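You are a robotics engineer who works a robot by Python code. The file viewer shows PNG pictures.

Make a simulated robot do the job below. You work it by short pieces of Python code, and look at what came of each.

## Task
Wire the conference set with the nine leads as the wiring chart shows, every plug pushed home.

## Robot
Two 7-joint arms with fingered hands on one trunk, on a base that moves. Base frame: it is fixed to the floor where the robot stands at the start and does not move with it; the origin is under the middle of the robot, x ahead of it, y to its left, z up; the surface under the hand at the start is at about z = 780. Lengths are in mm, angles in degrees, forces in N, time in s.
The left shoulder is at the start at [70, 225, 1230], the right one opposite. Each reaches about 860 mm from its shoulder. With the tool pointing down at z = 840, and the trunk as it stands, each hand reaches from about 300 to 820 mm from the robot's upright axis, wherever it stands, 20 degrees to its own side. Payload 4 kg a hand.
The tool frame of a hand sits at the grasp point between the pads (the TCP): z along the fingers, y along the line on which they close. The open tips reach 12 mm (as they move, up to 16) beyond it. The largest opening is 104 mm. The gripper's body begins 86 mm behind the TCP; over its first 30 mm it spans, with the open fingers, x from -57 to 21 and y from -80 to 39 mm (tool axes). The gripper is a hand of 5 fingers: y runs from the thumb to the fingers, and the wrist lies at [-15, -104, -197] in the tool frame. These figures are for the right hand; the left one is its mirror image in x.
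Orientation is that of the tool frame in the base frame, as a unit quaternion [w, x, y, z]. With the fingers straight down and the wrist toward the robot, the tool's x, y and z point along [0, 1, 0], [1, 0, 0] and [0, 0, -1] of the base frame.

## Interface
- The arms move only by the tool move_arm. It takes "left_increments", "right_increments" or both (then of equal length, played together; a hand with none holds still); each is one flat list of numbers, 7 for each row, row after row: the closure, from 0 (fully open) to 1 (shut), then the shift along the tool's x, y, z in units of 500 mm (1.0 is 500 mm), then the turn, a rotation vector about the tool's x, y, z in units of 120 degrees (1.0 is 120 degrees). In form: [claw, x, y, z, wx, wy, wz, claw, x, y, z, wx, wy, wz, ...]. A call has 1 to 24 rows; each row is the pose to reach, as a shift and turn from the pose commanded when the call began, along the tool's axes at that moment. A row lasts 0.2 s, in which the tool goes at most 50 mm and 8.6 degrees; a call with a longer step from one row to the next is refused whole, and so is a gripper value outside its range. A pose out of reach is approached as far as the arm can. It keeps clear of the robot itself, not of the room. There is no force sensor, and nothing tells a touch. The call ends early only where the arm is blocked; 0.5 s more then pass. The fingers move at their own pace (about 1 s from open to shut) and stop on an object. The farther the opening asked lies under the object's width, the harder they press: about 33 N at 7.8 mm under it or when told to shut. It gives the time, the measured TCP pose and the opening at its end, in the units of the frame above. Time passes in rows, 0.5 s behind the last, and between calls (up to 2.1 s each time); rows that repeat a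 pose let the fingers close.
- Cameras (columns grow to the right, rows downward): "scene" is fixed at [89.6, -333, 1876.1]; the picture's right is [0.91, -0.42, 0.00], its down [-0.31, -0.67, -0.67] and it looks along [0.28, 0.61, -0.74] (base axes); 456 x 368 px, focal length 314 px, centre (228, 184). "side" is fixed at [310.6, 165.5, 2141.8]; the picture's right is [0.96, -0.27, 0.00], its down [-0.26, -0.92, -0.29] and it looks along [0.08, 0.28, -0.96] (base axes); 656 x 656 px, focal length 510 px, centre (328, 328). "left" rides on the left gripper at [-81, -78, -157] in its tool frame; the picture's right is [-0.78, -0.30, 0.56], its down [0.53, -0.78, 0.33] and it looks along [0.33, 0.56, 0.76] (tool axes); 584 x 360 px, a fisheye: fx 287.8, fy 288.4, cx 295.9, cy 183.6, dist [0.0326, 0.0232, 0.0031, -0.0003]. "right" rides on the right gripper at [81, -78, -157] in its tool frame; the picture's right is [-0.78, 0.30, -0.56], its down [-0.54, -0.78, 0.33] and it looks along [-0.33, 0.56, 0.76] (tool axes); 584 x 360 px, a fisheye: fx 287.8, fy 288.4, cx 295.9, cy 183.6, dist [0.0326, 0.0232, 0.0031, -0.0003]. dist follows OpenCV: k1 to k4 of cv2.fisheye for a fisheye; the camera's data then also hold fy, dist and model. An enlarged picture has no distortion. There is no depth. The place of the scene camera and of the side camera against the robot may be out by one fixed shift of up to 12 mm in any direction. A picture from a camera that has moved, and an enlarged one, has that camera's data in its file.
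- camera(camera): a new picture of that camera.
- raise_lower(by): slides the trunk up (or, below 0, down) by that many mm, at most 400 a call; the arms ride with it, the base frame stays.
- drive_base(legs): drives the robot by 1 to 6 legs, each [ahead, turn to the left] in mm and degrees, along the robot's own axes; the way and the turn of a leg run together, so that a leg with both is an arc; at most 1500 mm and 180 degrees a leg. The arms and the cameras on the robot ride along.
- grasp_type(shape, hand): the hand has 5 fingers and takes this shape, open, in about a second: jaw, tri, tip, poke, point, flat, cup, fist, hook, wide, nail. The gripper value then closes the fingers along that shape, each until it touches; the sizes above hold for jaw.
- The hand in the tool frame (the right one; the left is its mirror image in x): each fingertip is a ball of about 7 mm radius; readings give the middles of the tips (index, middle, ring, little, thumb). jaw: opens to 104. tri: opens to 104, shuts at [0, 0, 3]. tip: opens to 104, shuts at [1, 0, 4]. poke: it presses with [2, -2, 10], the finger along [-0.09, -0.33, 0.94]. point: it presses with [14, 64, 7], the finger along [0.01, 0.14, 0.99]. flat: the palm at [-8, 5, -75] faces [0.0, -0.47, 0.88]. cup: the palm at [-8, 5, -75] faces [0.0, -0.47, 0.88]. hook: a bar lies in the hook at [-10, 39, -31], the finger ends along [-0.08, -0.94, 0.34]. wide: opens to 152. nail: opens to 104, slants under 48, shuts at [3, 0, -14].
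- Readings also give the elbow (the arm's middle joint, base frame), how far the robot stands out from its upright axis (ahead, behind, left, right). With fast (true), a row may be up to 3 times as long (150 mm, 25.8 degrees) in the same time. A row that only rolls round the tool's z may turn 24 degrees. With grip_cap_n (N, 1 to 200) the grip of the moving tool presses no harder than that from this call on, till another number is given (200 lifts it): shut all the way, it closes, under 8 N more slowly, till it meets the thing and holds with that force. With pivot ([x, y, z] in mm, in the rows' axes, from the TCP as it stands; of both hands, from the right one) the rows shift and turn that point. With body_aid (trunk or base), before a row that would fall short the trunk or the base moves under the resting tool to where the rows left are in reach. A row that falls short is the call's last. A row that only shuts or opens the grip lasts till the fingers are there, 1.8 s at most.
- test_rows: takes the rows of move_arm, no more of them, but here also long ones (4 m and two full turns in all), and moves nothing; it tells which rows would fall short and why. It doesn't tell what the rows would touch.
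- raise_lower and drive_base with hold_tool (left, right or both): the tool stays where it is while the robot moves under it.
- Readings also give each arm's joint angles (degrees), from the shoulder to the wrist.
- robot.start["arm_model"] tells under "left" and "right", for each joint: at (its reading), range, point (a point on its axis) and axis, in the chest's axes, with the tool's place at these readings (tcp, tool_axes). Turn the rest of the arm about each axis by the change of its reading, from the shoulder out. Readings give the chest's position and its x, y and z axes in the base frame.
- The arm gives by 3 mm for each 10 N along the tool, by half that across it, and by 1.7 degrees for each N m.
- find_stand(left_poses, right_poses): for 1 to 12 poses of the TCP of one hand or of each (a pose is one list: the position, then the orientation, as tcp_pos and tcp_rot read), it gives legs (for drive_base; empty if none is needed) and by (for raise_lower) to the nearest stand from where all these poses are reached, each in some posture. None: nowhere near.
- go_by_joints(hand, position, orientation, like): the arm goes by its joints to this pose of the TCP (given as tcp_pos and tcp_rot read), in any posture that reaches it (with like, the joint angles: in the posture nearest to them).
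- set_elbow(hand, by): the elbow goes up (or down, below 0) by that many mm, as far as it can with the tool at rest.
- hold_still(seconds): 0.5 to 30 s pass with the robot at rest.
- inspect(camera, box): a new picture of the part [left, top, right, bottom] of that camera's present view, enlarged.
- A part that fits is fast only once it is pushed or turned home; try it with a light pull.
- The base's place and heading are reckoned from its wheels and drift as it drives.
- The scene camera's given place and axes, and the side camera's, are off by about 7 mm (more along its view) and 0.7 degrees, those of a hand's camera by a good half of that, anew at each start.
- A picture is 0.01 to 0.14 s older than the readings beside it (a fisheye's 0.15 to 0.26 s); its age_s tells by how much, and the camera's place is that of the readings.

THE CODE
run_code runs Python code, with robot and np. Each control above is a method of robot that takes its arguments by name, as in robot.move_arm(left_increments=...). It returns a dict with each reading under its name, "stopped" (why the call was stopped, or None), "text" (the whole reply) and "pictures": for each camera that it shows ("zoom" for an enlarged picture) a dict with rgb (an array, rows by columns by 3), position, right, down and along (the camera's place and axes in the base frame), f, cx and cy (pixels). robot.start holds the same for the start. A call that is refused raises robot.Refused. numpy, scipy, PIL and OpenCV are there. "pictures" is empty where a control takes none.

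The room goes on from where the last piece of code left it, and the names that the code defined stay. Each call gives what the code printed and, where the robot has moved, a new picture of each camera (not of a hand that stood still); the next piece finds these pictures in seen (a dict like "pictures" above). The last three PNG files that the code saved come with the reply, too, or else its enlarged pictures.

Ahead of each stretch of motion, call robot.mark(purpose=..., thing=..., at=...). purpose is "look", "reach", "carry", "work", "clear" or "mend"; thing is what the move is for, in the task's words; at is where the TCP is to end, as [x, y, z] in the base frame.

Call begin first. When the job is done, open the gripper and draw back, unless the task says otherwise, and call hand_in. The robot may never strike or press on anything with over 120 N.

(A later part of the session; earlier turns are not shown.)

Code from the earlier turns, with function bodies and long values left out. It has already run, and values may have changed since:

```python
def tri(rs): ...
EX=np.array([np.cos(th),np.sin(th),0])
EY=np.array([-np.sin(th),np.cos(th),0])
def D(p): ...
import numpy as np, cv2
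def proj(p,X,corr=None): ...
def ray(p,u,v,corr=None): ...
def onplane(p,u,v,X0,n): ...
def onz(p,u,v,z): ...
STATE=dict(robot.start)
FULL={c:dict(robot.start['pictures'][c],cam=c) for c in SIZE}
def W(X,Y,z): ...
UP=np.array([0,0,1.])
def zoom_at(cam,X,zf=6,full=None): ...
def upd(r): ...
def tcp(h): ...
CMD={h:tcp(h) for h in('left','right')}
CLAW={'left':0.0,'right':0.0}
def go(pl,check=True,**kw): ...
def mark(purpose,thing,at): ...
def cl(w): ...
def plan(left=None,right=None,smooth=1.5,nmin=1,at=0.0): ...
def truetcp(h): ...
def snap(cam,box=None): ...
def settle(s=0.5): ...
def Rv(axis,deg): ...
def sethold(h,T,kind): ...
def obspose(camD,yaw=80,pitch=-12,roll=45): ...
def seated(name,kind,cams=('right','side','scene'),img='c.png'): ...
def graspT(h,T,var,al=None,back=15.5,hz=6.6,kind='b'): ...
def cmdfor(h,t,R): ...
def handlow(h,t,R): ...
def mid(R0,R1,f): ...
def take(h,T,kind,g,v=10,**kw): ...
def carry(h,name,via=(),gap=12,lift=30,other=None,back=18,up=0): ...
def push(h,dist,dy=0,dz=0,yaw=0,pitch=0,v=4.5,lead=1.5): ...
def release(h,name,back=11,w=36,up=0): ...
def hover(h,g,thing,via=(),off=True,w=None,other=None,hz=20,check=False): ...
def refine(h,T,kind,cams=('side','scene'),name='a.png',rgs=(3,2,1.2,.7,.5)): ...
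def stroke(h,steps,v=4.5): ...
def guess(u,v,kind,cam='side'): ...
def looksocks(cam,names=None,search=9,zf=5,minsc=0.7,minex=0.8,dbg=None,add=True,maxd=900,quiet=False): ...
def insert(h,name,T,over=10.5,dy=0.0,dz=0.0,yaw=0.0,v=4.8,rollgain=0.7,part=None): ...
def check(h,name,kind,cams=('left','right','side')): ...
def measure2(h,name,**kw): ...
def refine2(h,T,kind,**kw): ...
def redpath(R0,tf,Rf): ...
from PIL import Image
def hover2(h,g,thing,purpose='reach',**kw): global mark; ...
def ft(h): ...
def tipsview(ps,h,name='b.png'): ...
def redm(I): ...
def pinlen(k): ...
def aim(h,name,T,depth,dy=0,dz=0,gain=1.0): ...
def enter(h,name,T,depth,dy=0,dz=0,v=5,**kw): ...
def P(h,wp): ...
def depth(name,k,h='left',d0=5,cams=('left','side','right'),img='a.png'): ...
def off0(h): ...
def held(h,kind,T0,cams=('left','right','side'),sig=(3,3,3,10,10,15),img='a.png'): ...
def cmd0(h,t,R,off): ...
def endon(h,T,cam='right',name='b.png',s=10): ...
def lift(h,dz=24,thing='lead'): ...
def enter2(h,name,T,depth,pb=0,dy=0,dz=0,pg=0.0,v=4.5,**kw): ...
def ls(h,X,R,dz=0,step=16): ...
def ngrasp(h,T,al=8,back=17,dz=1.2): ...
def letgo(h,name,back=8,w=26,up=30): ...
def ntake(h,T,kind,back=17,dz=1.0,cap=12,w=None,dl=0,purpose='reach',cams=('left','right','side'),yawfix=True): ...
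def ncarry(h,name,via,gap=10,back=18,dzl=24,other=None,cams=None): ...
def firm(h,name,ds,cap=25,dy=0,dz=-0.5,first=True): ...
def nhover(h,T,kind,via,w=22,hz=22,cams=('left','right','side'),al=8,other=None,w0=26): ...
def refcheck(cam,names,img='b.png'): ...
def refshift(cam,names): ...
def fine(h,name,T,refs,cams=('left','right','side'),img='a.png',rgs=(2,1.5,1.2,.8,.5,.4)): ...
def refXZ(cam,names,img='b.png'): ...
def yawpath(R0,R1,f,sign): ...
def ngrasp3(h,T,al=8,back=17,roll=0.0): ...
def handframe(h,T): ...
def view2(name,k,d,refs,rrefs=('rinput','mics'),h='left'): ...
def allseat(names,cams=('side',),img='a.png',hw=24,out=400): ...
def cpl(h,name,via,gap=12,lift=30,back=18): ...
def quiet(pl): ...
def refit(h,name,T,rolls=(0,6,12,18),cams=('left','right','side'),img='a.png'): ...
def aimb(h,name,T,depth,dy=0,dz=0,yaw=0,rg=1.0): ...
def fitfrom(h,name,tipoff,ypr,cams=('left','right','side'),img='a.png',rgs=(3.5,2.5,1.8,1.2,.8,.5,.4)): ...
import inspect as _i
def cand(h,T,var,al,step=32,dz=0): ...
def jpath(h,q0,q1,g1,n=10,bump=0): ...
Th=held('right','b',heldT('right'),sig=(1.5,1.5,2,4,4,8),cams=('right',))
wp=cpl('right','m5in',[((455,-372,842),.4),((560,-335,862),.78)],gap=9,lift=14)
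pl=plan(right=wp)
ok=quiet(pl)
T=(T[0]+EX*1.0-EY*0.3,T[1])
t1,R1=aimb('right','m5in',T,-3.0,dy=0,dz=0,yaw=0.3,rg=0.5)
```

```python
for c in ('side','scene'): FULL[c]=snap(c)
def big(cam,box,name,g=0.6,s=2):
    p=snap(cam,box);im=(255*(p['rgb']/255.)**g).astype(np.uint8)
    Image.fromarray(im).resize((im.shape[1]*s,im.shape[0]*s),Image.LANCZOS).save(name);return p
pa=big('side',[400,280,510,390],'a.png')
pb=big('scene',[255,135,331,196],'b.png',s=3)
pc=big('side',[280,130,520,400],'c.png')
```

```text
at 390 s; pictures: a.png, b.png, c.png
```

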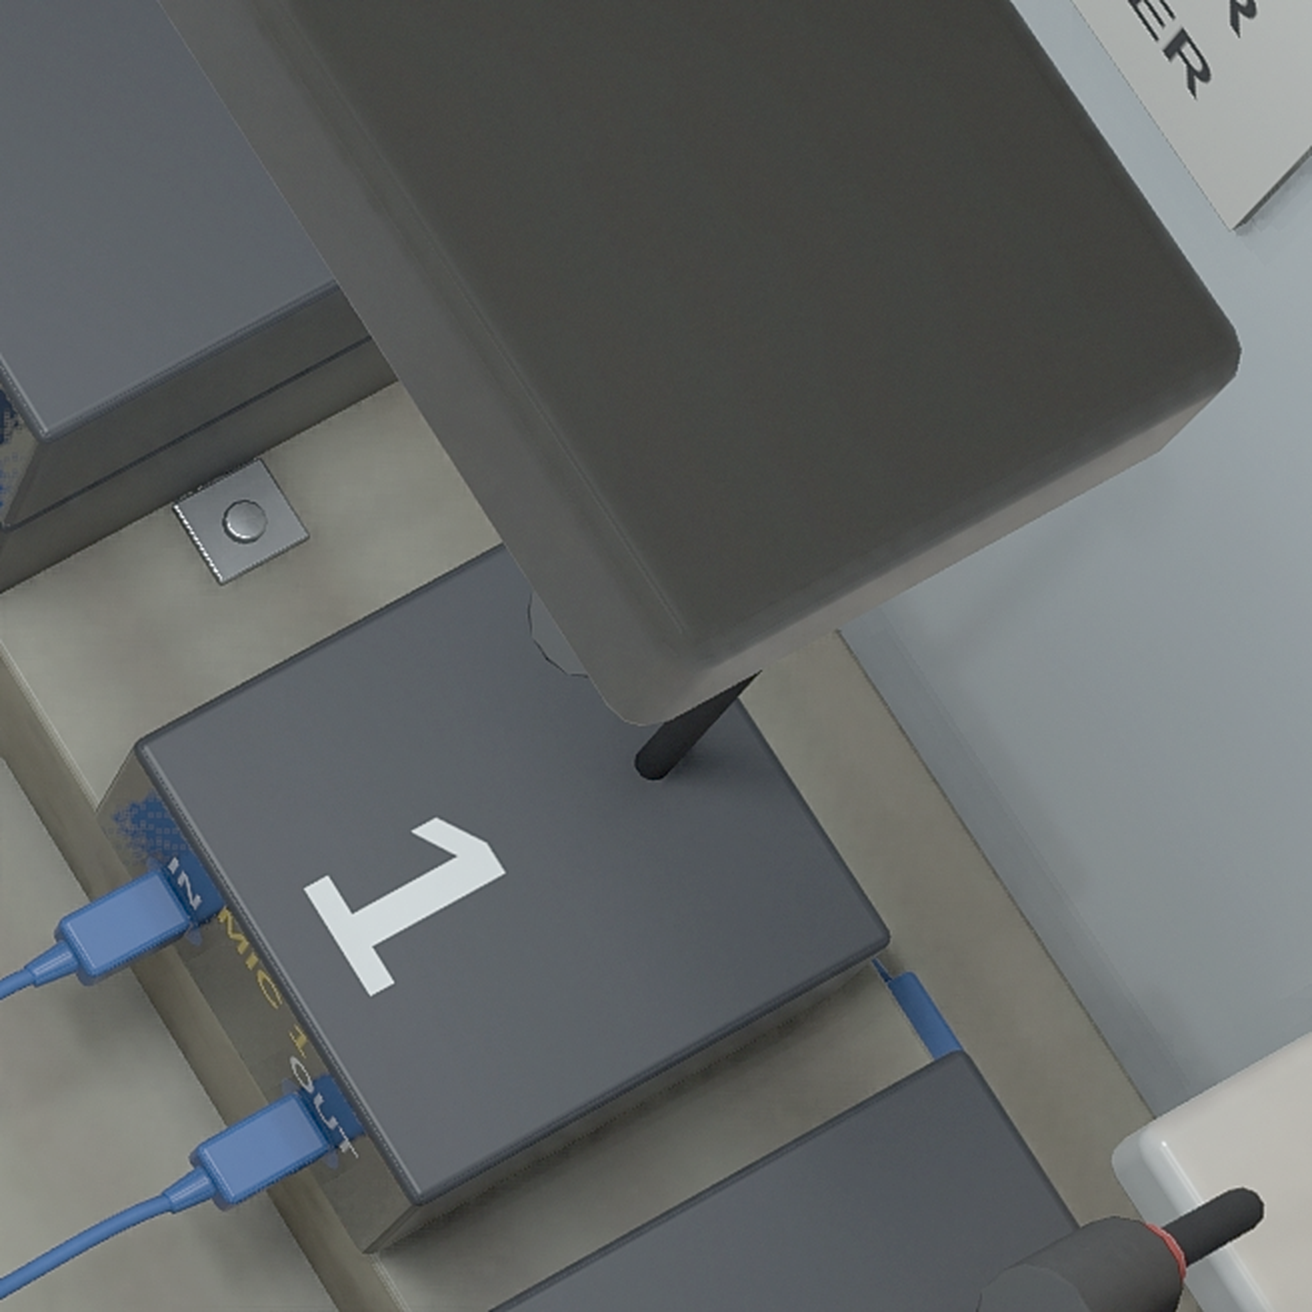

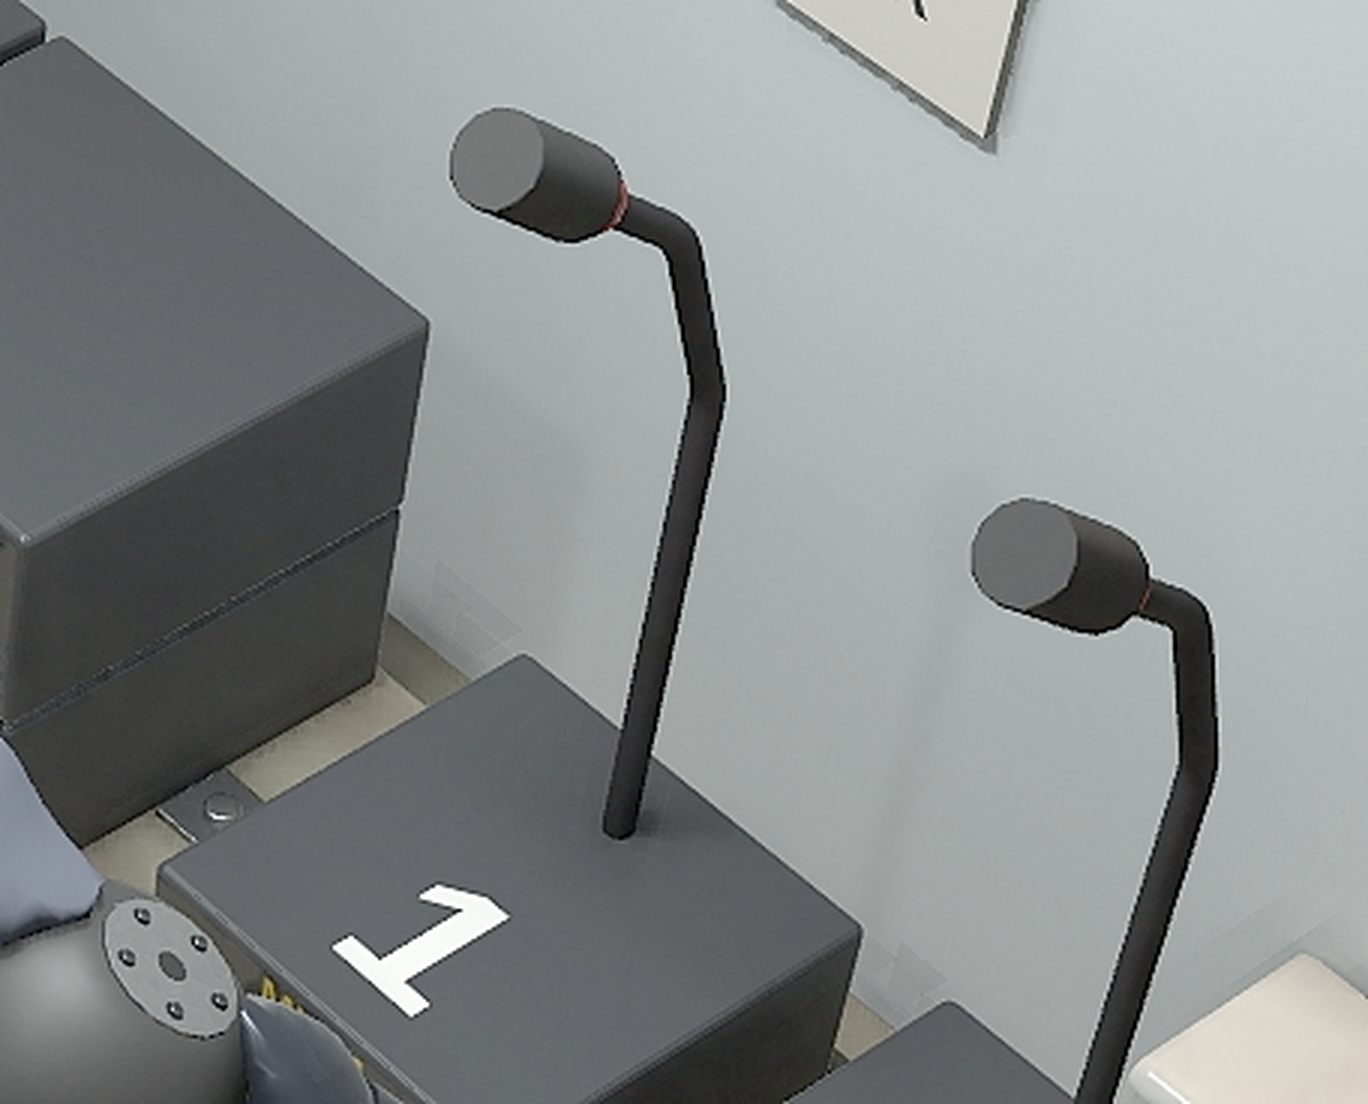

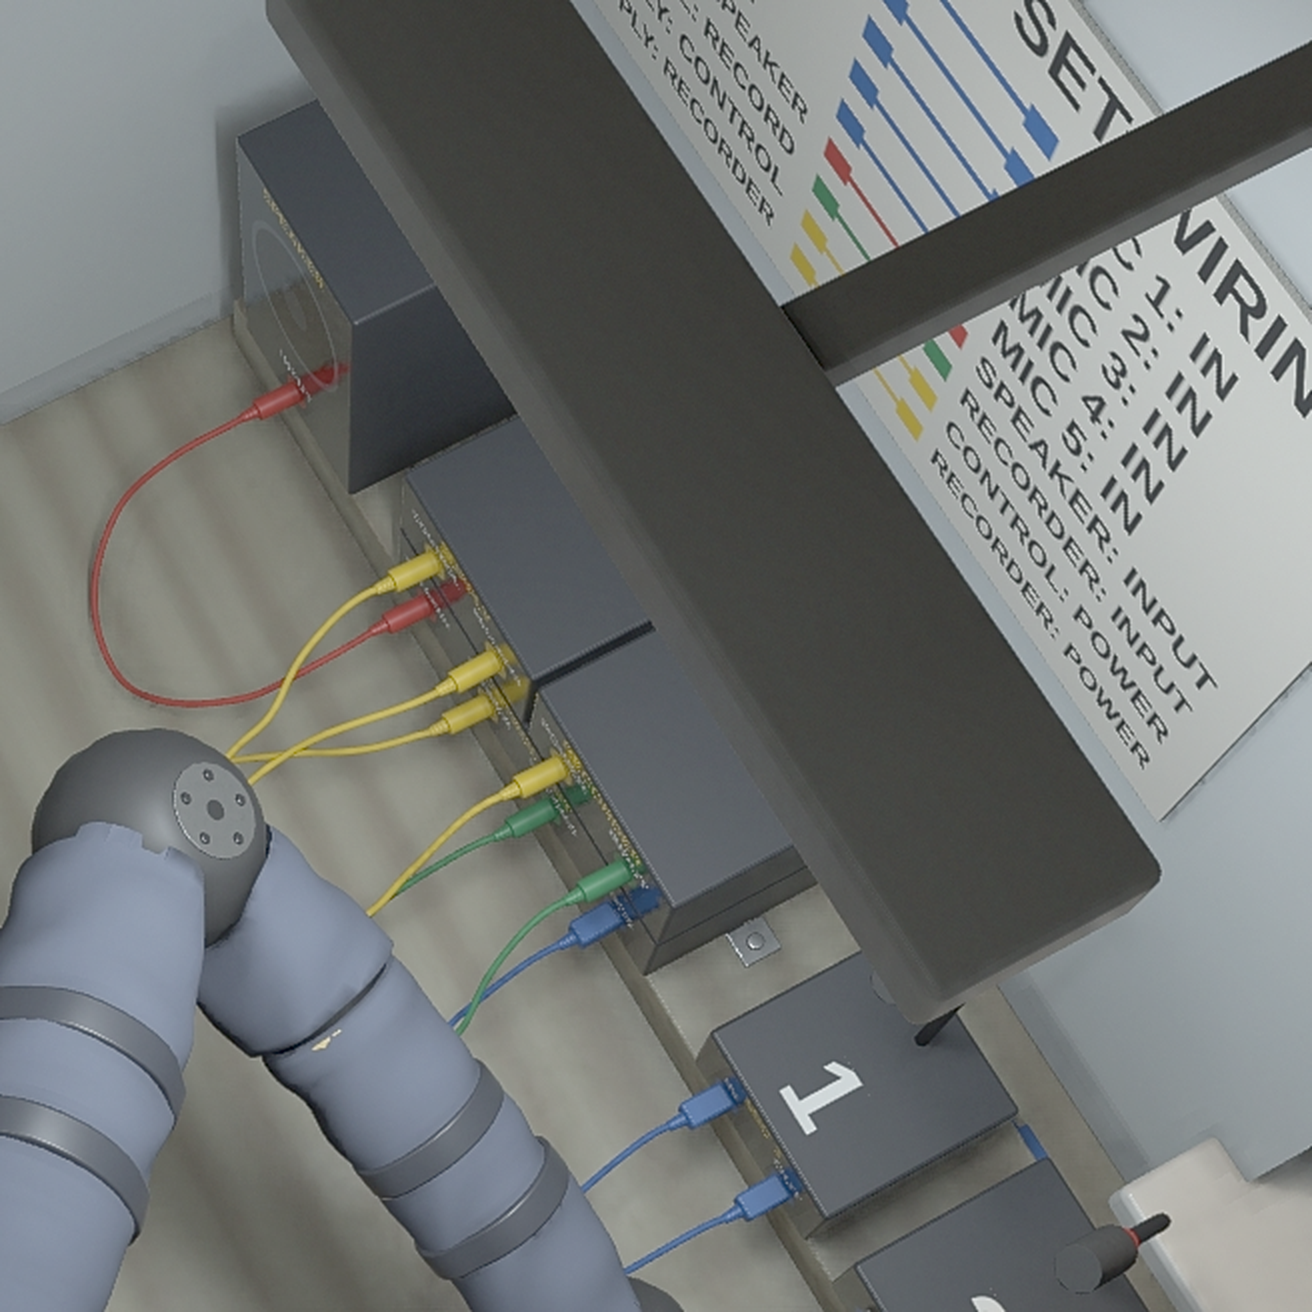

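```python
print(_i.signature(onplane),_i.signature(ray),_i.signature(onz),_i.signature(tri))
def hit(p,u,v,ax,val):
    r=ray(p,u,v)
    if isinstance(r,tuple): o,d=r
    else: o,d=np.array(p['position'],float),r
    o,d=D(o),D(np.array(o)+d)-D(o);return o+d*(val-o[ax])/d[ax]
print('scene/gooseneck',[hit(pb,u/3,v/3,1,229.7).round(1).tolist() for u,v in [(620,832),(708,395),(682,228),(612,205),(497,158)]])
print('mic1 top corners scene',[hit(pb,u/3,v/3,2,885).round(1).tolist() for u,v in [(525,655),(860,930),(160,868)]])
print('mic1 top corners side',[hit(pa,u/2,v/2,2,885).round(1).tolist() for u,v in [(140,745),(415,1203),(888,940),(963,1050),(652,765)]])
print('stack corner scene Y=342',[hit(pb,u/3,v/3,1,342).round(1).tolist() for u,v in [(428,322),(400,508),(376,680),(25,542)]])
print('riser back edge side',[hit(pa,u/2,v/2,2,822).round(1).tolist() for u,v in [(868,957),(935,1060)]],'scene',[hit(pb,u/3,v/3,2,822).round(1).tolist() for u,v in [(385,668),(427,705)]])
print('wall foot side',[hit(pa,u/2,v/2,2,780.5).round(1).tolist() for u,v in [(838,632),(1155,1118)]],'scene',[hit(pb,u/3,v/3,2,780.5).round(1).tolist() for u,v in [(388,615),(470,678),(850,995),(897,1028)]])
print('plug top far edge',[hit(pa,u/2,v/2,2,792.5).round(1).tolist() for u,v in [(914,973),(962,1050)]],'boot',hit(pa,876/2,961/2,2,788).round(1))
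a=tri([(pa,1155/2,1140/2),(pb,1140/3,1065/3)]) if 0 else None
print('sill corner',[hit(pa,1152/2,1140/2,2,z).round(1).tolist() for z in (860,880,900)],[hit(pb,1140/3,1068/3,2,z).round(1).tolist() for z in (860,880,900)])
print('bracket',[hit(pa,u/2,v/2,2,824).round(1).tolist() for u,v in [(175,505),(262,460),(309,537),(222,583),(245,520)]])
```

```text
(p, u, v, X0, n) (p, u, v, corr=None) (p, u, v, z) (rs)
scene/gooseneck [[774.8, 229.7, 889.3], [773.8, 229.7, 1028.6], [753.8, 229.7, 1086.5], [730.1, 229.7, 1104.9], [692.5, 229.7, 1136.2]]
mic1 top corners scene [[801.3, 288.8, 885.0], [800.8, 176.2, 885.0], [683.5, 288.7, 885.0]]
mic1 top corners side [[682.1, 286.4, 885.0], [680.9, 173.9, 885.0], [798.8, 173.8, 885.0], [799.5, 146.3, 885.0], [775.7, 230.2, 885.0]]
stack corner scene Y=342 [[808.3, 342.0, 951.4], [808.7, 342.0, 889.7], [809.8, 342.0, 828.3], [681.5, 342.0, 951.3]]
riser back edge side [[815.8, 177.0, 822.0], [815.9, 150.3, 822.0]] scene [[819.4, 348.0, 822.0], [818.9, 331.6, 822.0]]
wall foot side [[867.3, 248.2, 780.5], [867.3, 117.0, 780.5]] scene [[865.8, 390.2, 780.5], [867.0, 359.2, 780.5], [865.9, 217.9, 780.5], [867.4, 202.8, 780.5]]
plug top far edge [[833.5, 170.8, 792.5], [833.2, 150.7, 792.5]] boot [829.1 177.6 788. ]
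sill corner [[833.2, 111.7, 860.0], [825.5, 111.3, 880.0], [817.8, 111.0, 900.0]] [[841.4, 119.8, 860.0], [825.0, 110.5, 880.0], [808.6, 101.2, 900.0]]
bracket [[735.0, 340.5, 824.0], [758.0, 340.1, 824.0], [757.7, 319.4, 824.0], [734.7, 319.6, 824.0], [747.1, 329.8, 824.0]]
at 390 s; pictures: none, as the robot has not moved
```

```python
release('right','m5in',back=11,w=32)
t0,R0=CMD['right']
mark('clear','plug in m5in',W(630,-305,912))
go(plan(right=[(t0-EX*10+UP*36,R0,None),(W(630,-305,912),Rv(UP,8)@R0)]))
mark('reach','blue lead behind the riser',W(800,312,960))
r=robot.grasp_type(shape='flat',hand='left');upd(r);CLAW['left']=0.0
print(STATE['left_fingertips'],STATE['left_gripper_width']);print(r['text'][:600])
for c in ('left','right','side','scene'): FULL[c]=snap(c)
allseat(['m4out','m5in'],img='b.png')
t,R=tcp('left');c0=t+R@np.array([0,40,-70.])
ps=[zoom_at('side',c0,zf=5),zoom_at('scene',c0,zf=4),zoom_at('right',c0,zf=2.5)]
ims=[np.asarray(Image.fromarray((255*(p['rgb']/255.)**0.55).astype(np.uint8)).resize((int(p['rgb'].shape[1]*700/p['rgb'].shape[0]),700),Image.LANCZOS)) for p in ps]
Image.fromarray(np.hstack(ims)).save('a.png')
```

```text
right tcp [ 663.1 -300.6  860. ] off cmd [0.27, 0.4, 2.44] 0.33 deg w 35.8 q [70, 42, -109, 77, -24, 19, 34] elb [ 313 -512 1194] chest z 1289.8 t 391.8
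right tcp [ 630.4 -304.9  915. ] off cmd [0.38, 0.09, 3.0] 0.34 deg w 35.9 q [78, 49, -111, 87, -30, 26, 39] elb [ 290 -536 1235] chest z 1290.0 t 393.0
[[-11.0, 95.2, -23.3], [10.8, 104.0, -17.3], [31.6, 90.2, -17.1], [55.4, 68.4, -30.6], [-44.8, 55.2, -47.0]] 95.8
clock: 393.9
left_tcp_pos: [610.1, 152.2, 909.2]
left_tcp_rot: [0.04, 0.927, 0.054, 0.369]
left_gripper_width: 95.8
left_shape: flat
left_fingertips: [[-11.0, 95.2, -23.3], [10.8, 104.0, -17.3], [31.6, 90.2, -17.1], [55.4, 68.4, -30.6], [-44.8, 55.2, -47.0]]
left_joint angles: [61.3, 59.8, -102.5, 113.5, -12.0, -14.7, 26.9]
left_elbow: [340.5, 498.0, 1201.1]
right_tcp_pos: [682.4, -158.4, 914.6]
right_tcp_rot: [0.348, -0.194, 0.915, 0.071]
right_gripper_width: 35.9
right_shape: tip
right_fingertips: [[0.0, 23.1, 4.0], [-9.6, -4.1, -48.3], [-24.5, -7.3, -55.5], [-35.7, -8.4, -61.4], [0.6, -23.8
m4out [ 0.1  0.3 -0. ] [-2.3  0.3  2.7] [('side', 83, 0.08)]
m5in [ 0.3  0.2 -0. ] [-0.4  0.   1.4] [('side', 44, 0.02)]
at 394 s; pictures: scene, right, left, side, b.png
```

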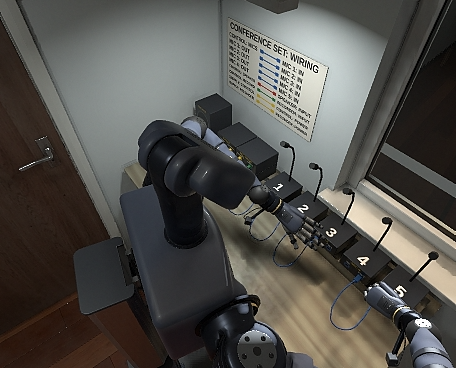

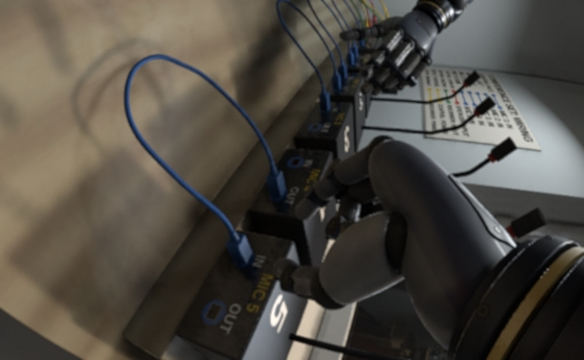

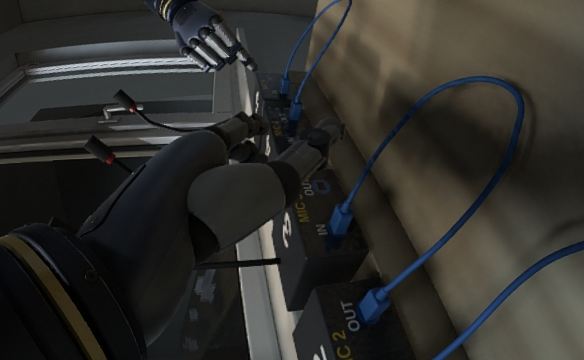

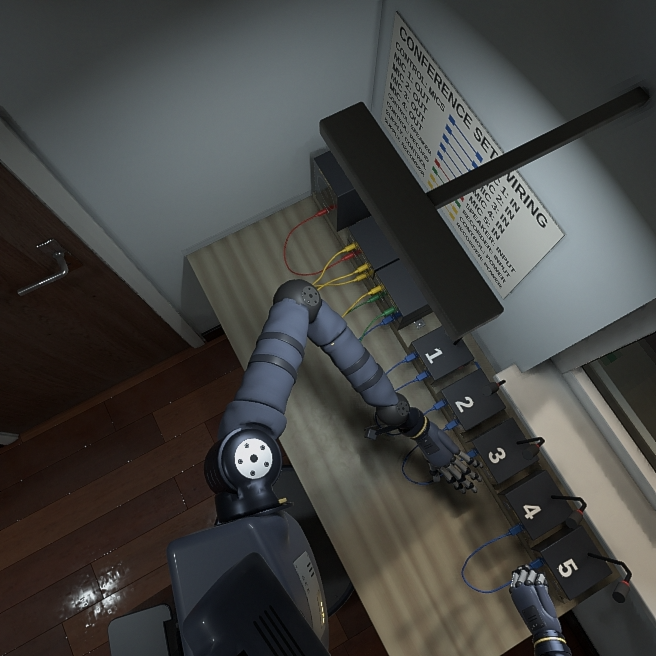

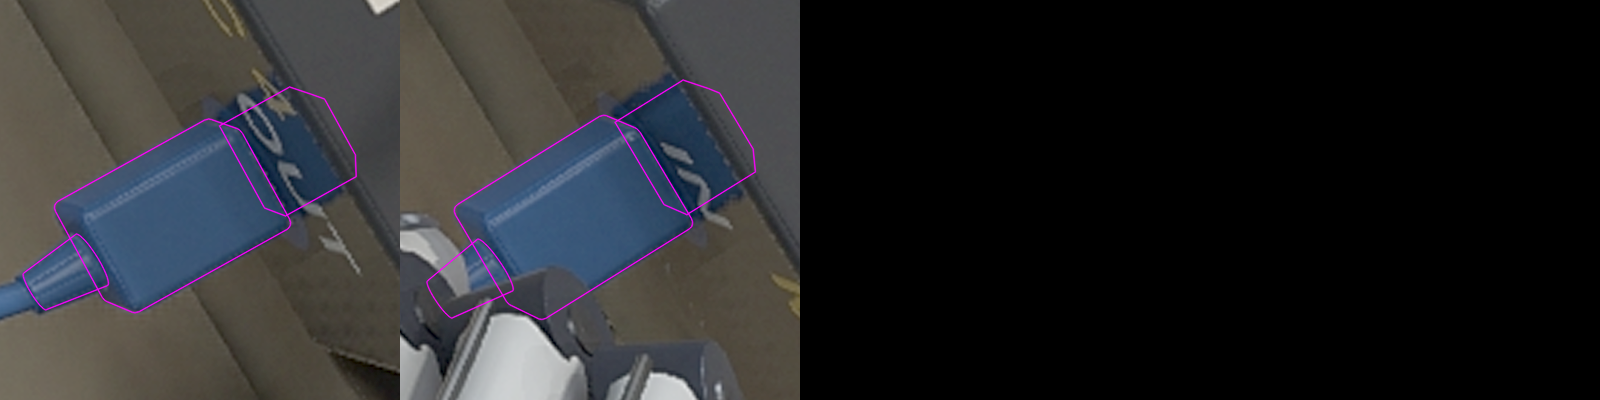

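```python
from PIL import ImageDraw
def annot(p,pts,g=0.55,H=1000,lines=()):
    im=Image.fromarray((255*(p['rgb']/255.)**g).astype(np.uint8));s=H/im.size[1]
    im=im.resize((int(im.size[0]*s),H),Image.LANCZOS);d=ImageDraw.Draw(im)
    for X,lab in pts:
        u,v=(np.array(proj(p,X))+0.5)*s;d.ellipse([u-3,v-3,u+3,v+3],outline=(255,0,255));d.text((u+4,v-4),lab,fill=(255,255,0))
    for a,b in lines:
        d.line([*((np.array(proj(p,a))+.5)*s),*((np.array(proj(p,b))+.5)*s)],fill=(0,255,0))
    return im,s
t,R=truetcp('left');FT=np.array(STATE['left_fingertips'])
pts=[(t+R@f,n) for f,n in zip(FT,'IMRLT')]+[(t,'tcp'),(t+R@np.array([15,-104,-197.]),'W'),(t+R@np.array([8,5,-75.]),'palm'),(t+R@np.array([-81,-78,-157.]),'cam')]
c0=t+R@np.array([0,10,-90.])
PS=[zoom_at('side',c0,zf=4.2),zoom_at('scene',c0,zf=3.6),zoom_at('right',c0,zf=2.4)]
SC=[]
for p,n in zip(PS,'abc'):
    im,s=annot(p,pts,H=1200);im.save(n+'.png');SC.append(s)
print(SC)
```

```text
[1.829268292682927, 3.260869565217391, 2.0547945205479454]
at 394 s; pictures: a.png, b.png, c.png
```

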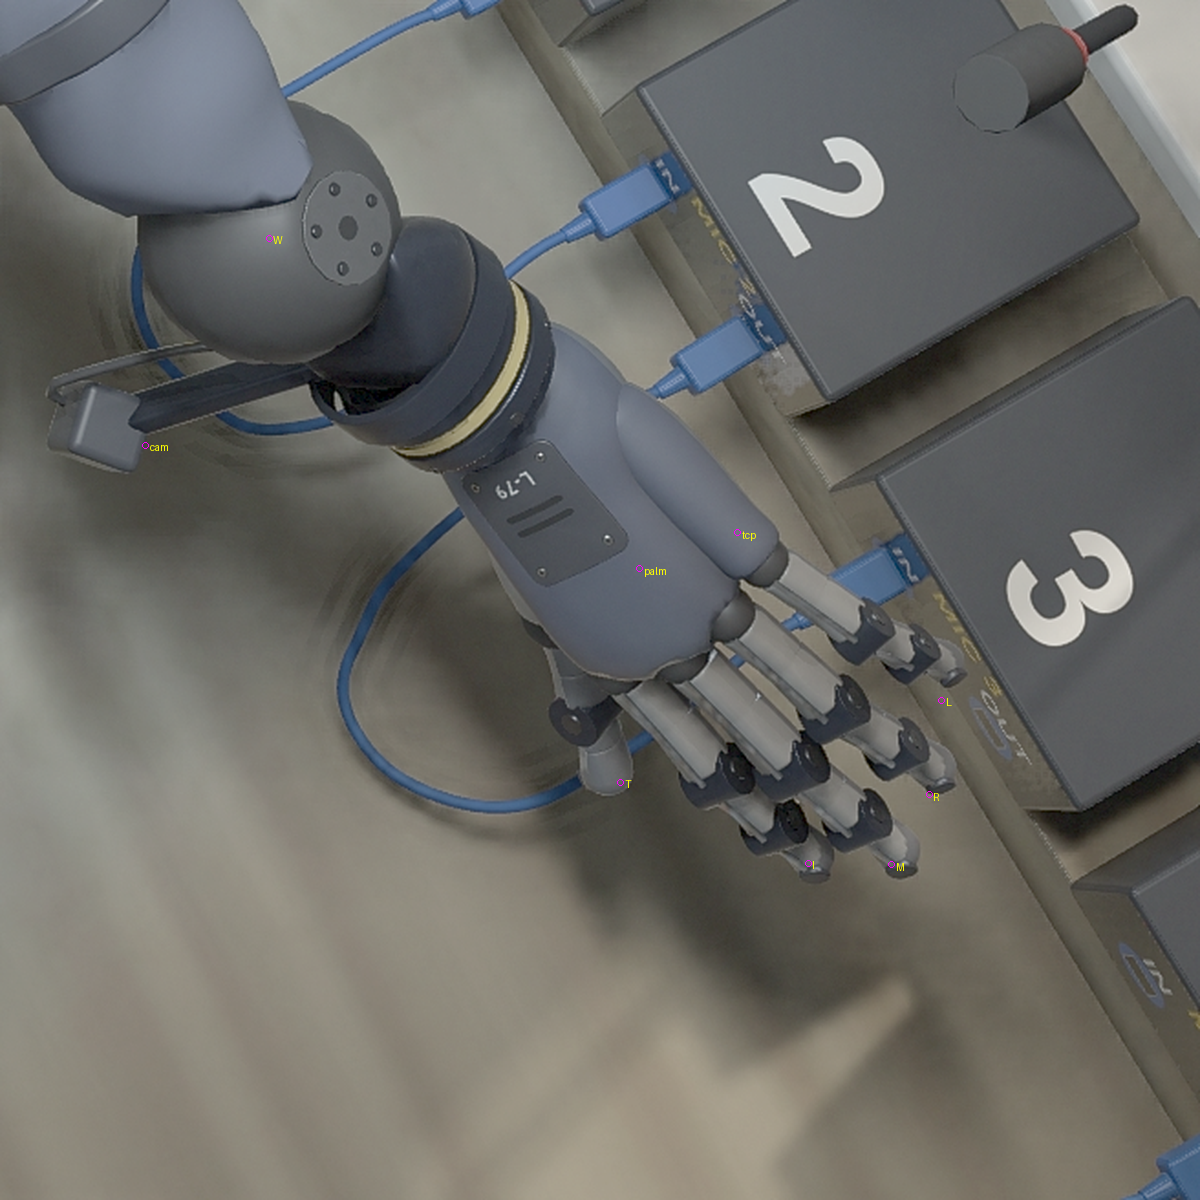

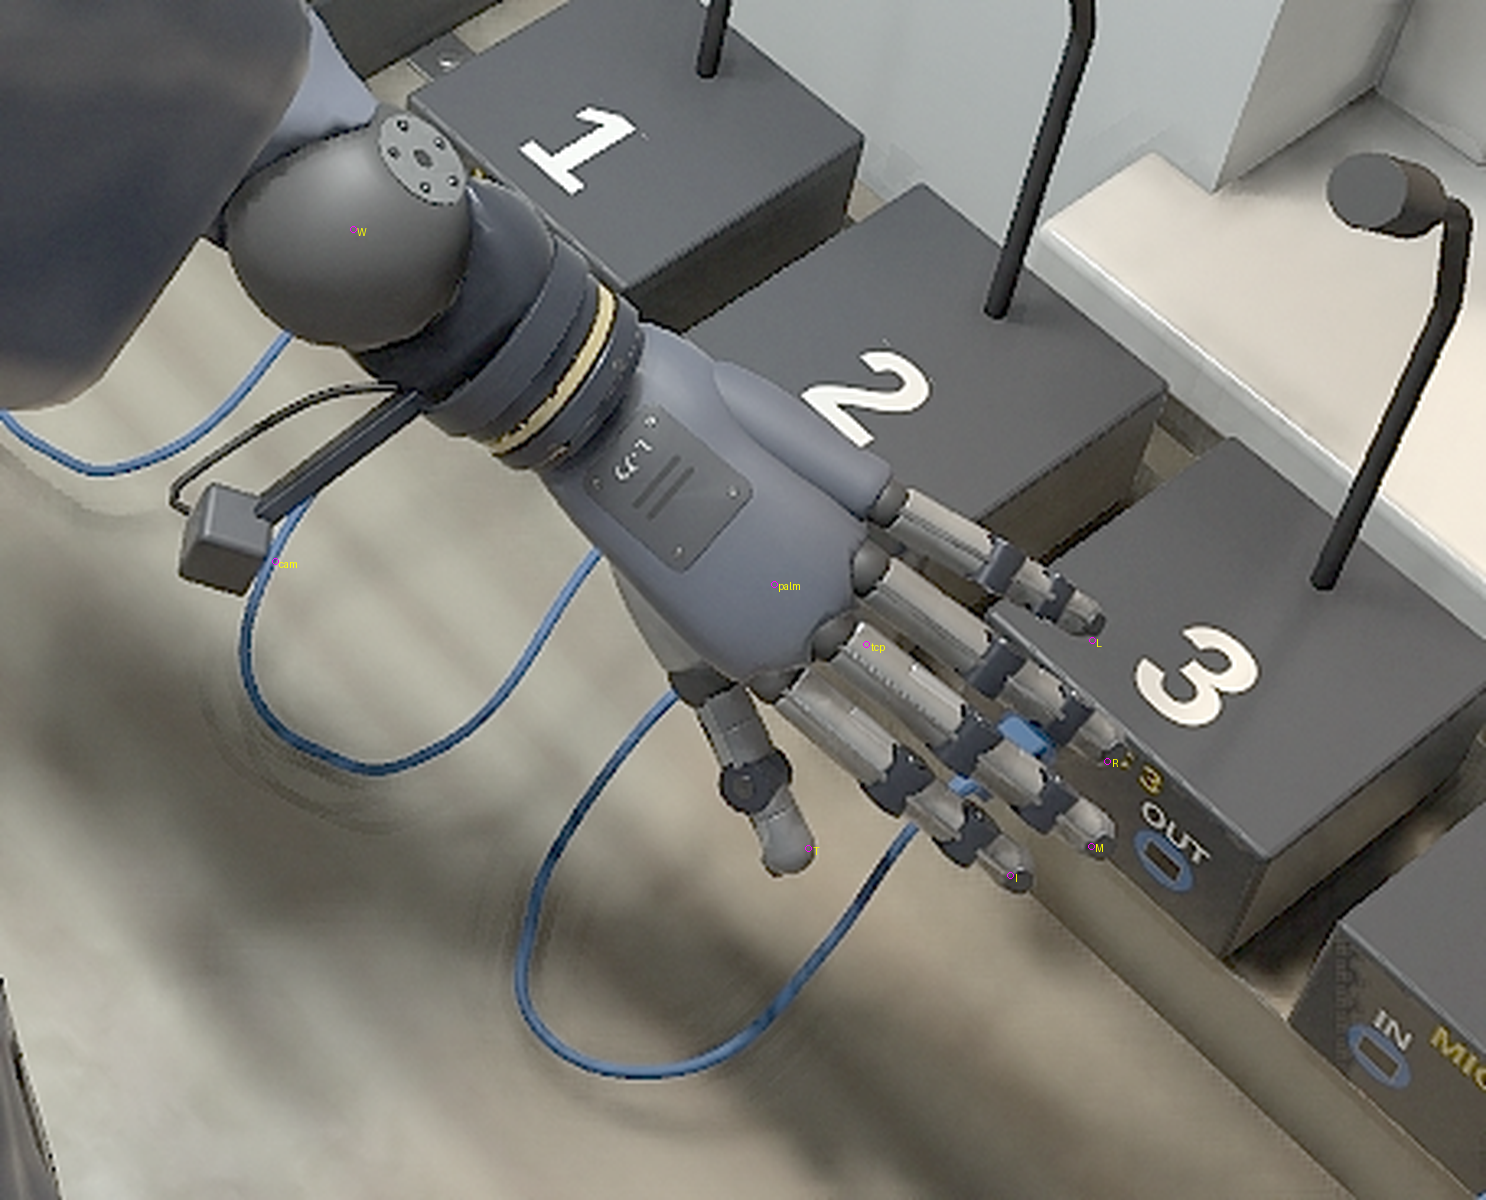

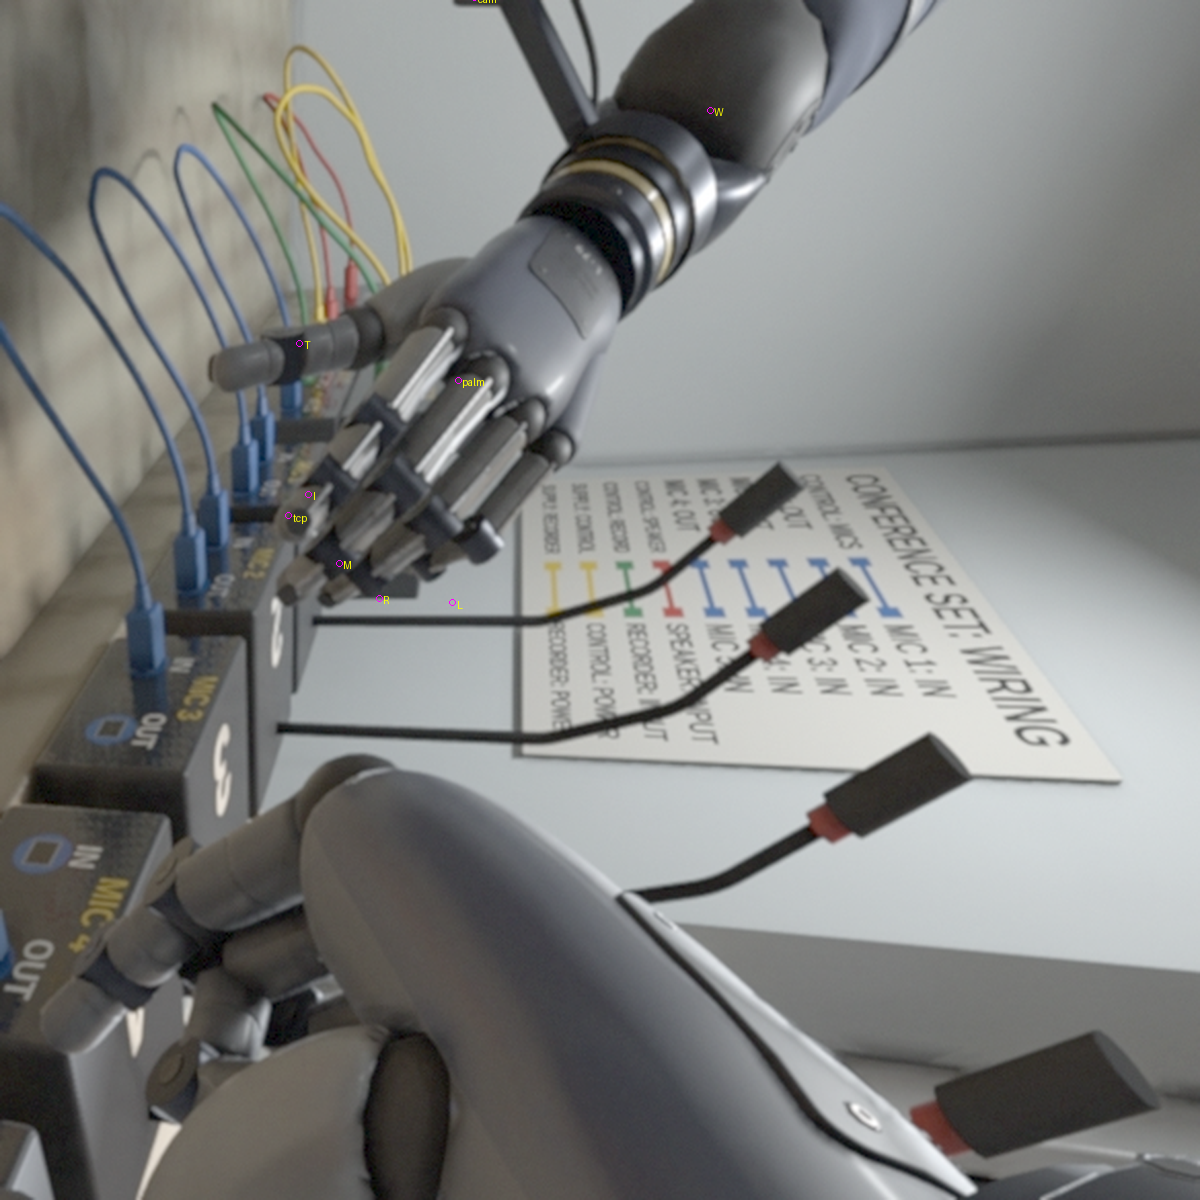

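```python
settle();print(STATE['left_fingertips'],STATE['left_gripper_width'])
for c in ('left','right','side','scene'): FULL[c]=snap(c)
t,R=truetcp('left');FT=np.array(STATE['left_fingertips'])
pts=[(t+R@f,n) for f,n in zip(FT,'IMRLT')]+[(t,'tcp'),(t+R@np.array([15,-104,-197.]),'W'),(t+R@np.array([8,5,-75.]),'palm'),(t+R@np.array([-81,-78,-157.]),'cam')]
c0=t+R@np.array([0,10,-90.])
PS=[zoom_at('side',c0,zf=4.2),zoom_at('scene',c0,zf=3.6),zoom_at('right',t+R@np.array([0,50,-50.]),zf=4.5)]
SC=[]
for p,n in zip(PS,'abc'):
    im,s=annot(p,pts,H=1200);im.save(n+'.png');SC.append(s)
print(SC)
```

```text
[[-10.9, 96.8, -25.3], [10.8, 106.0, -18.7], [32.4, 98.0, -24.4], [55.6, 75.9, -36.2], [-41.2, 57.1, -47.2]] 95.8
[1.829268292682927, 3.260869565217391, 2.0547945205479454]
at 394 s; pictures: scene, side, a.png, b.png, c.png
```

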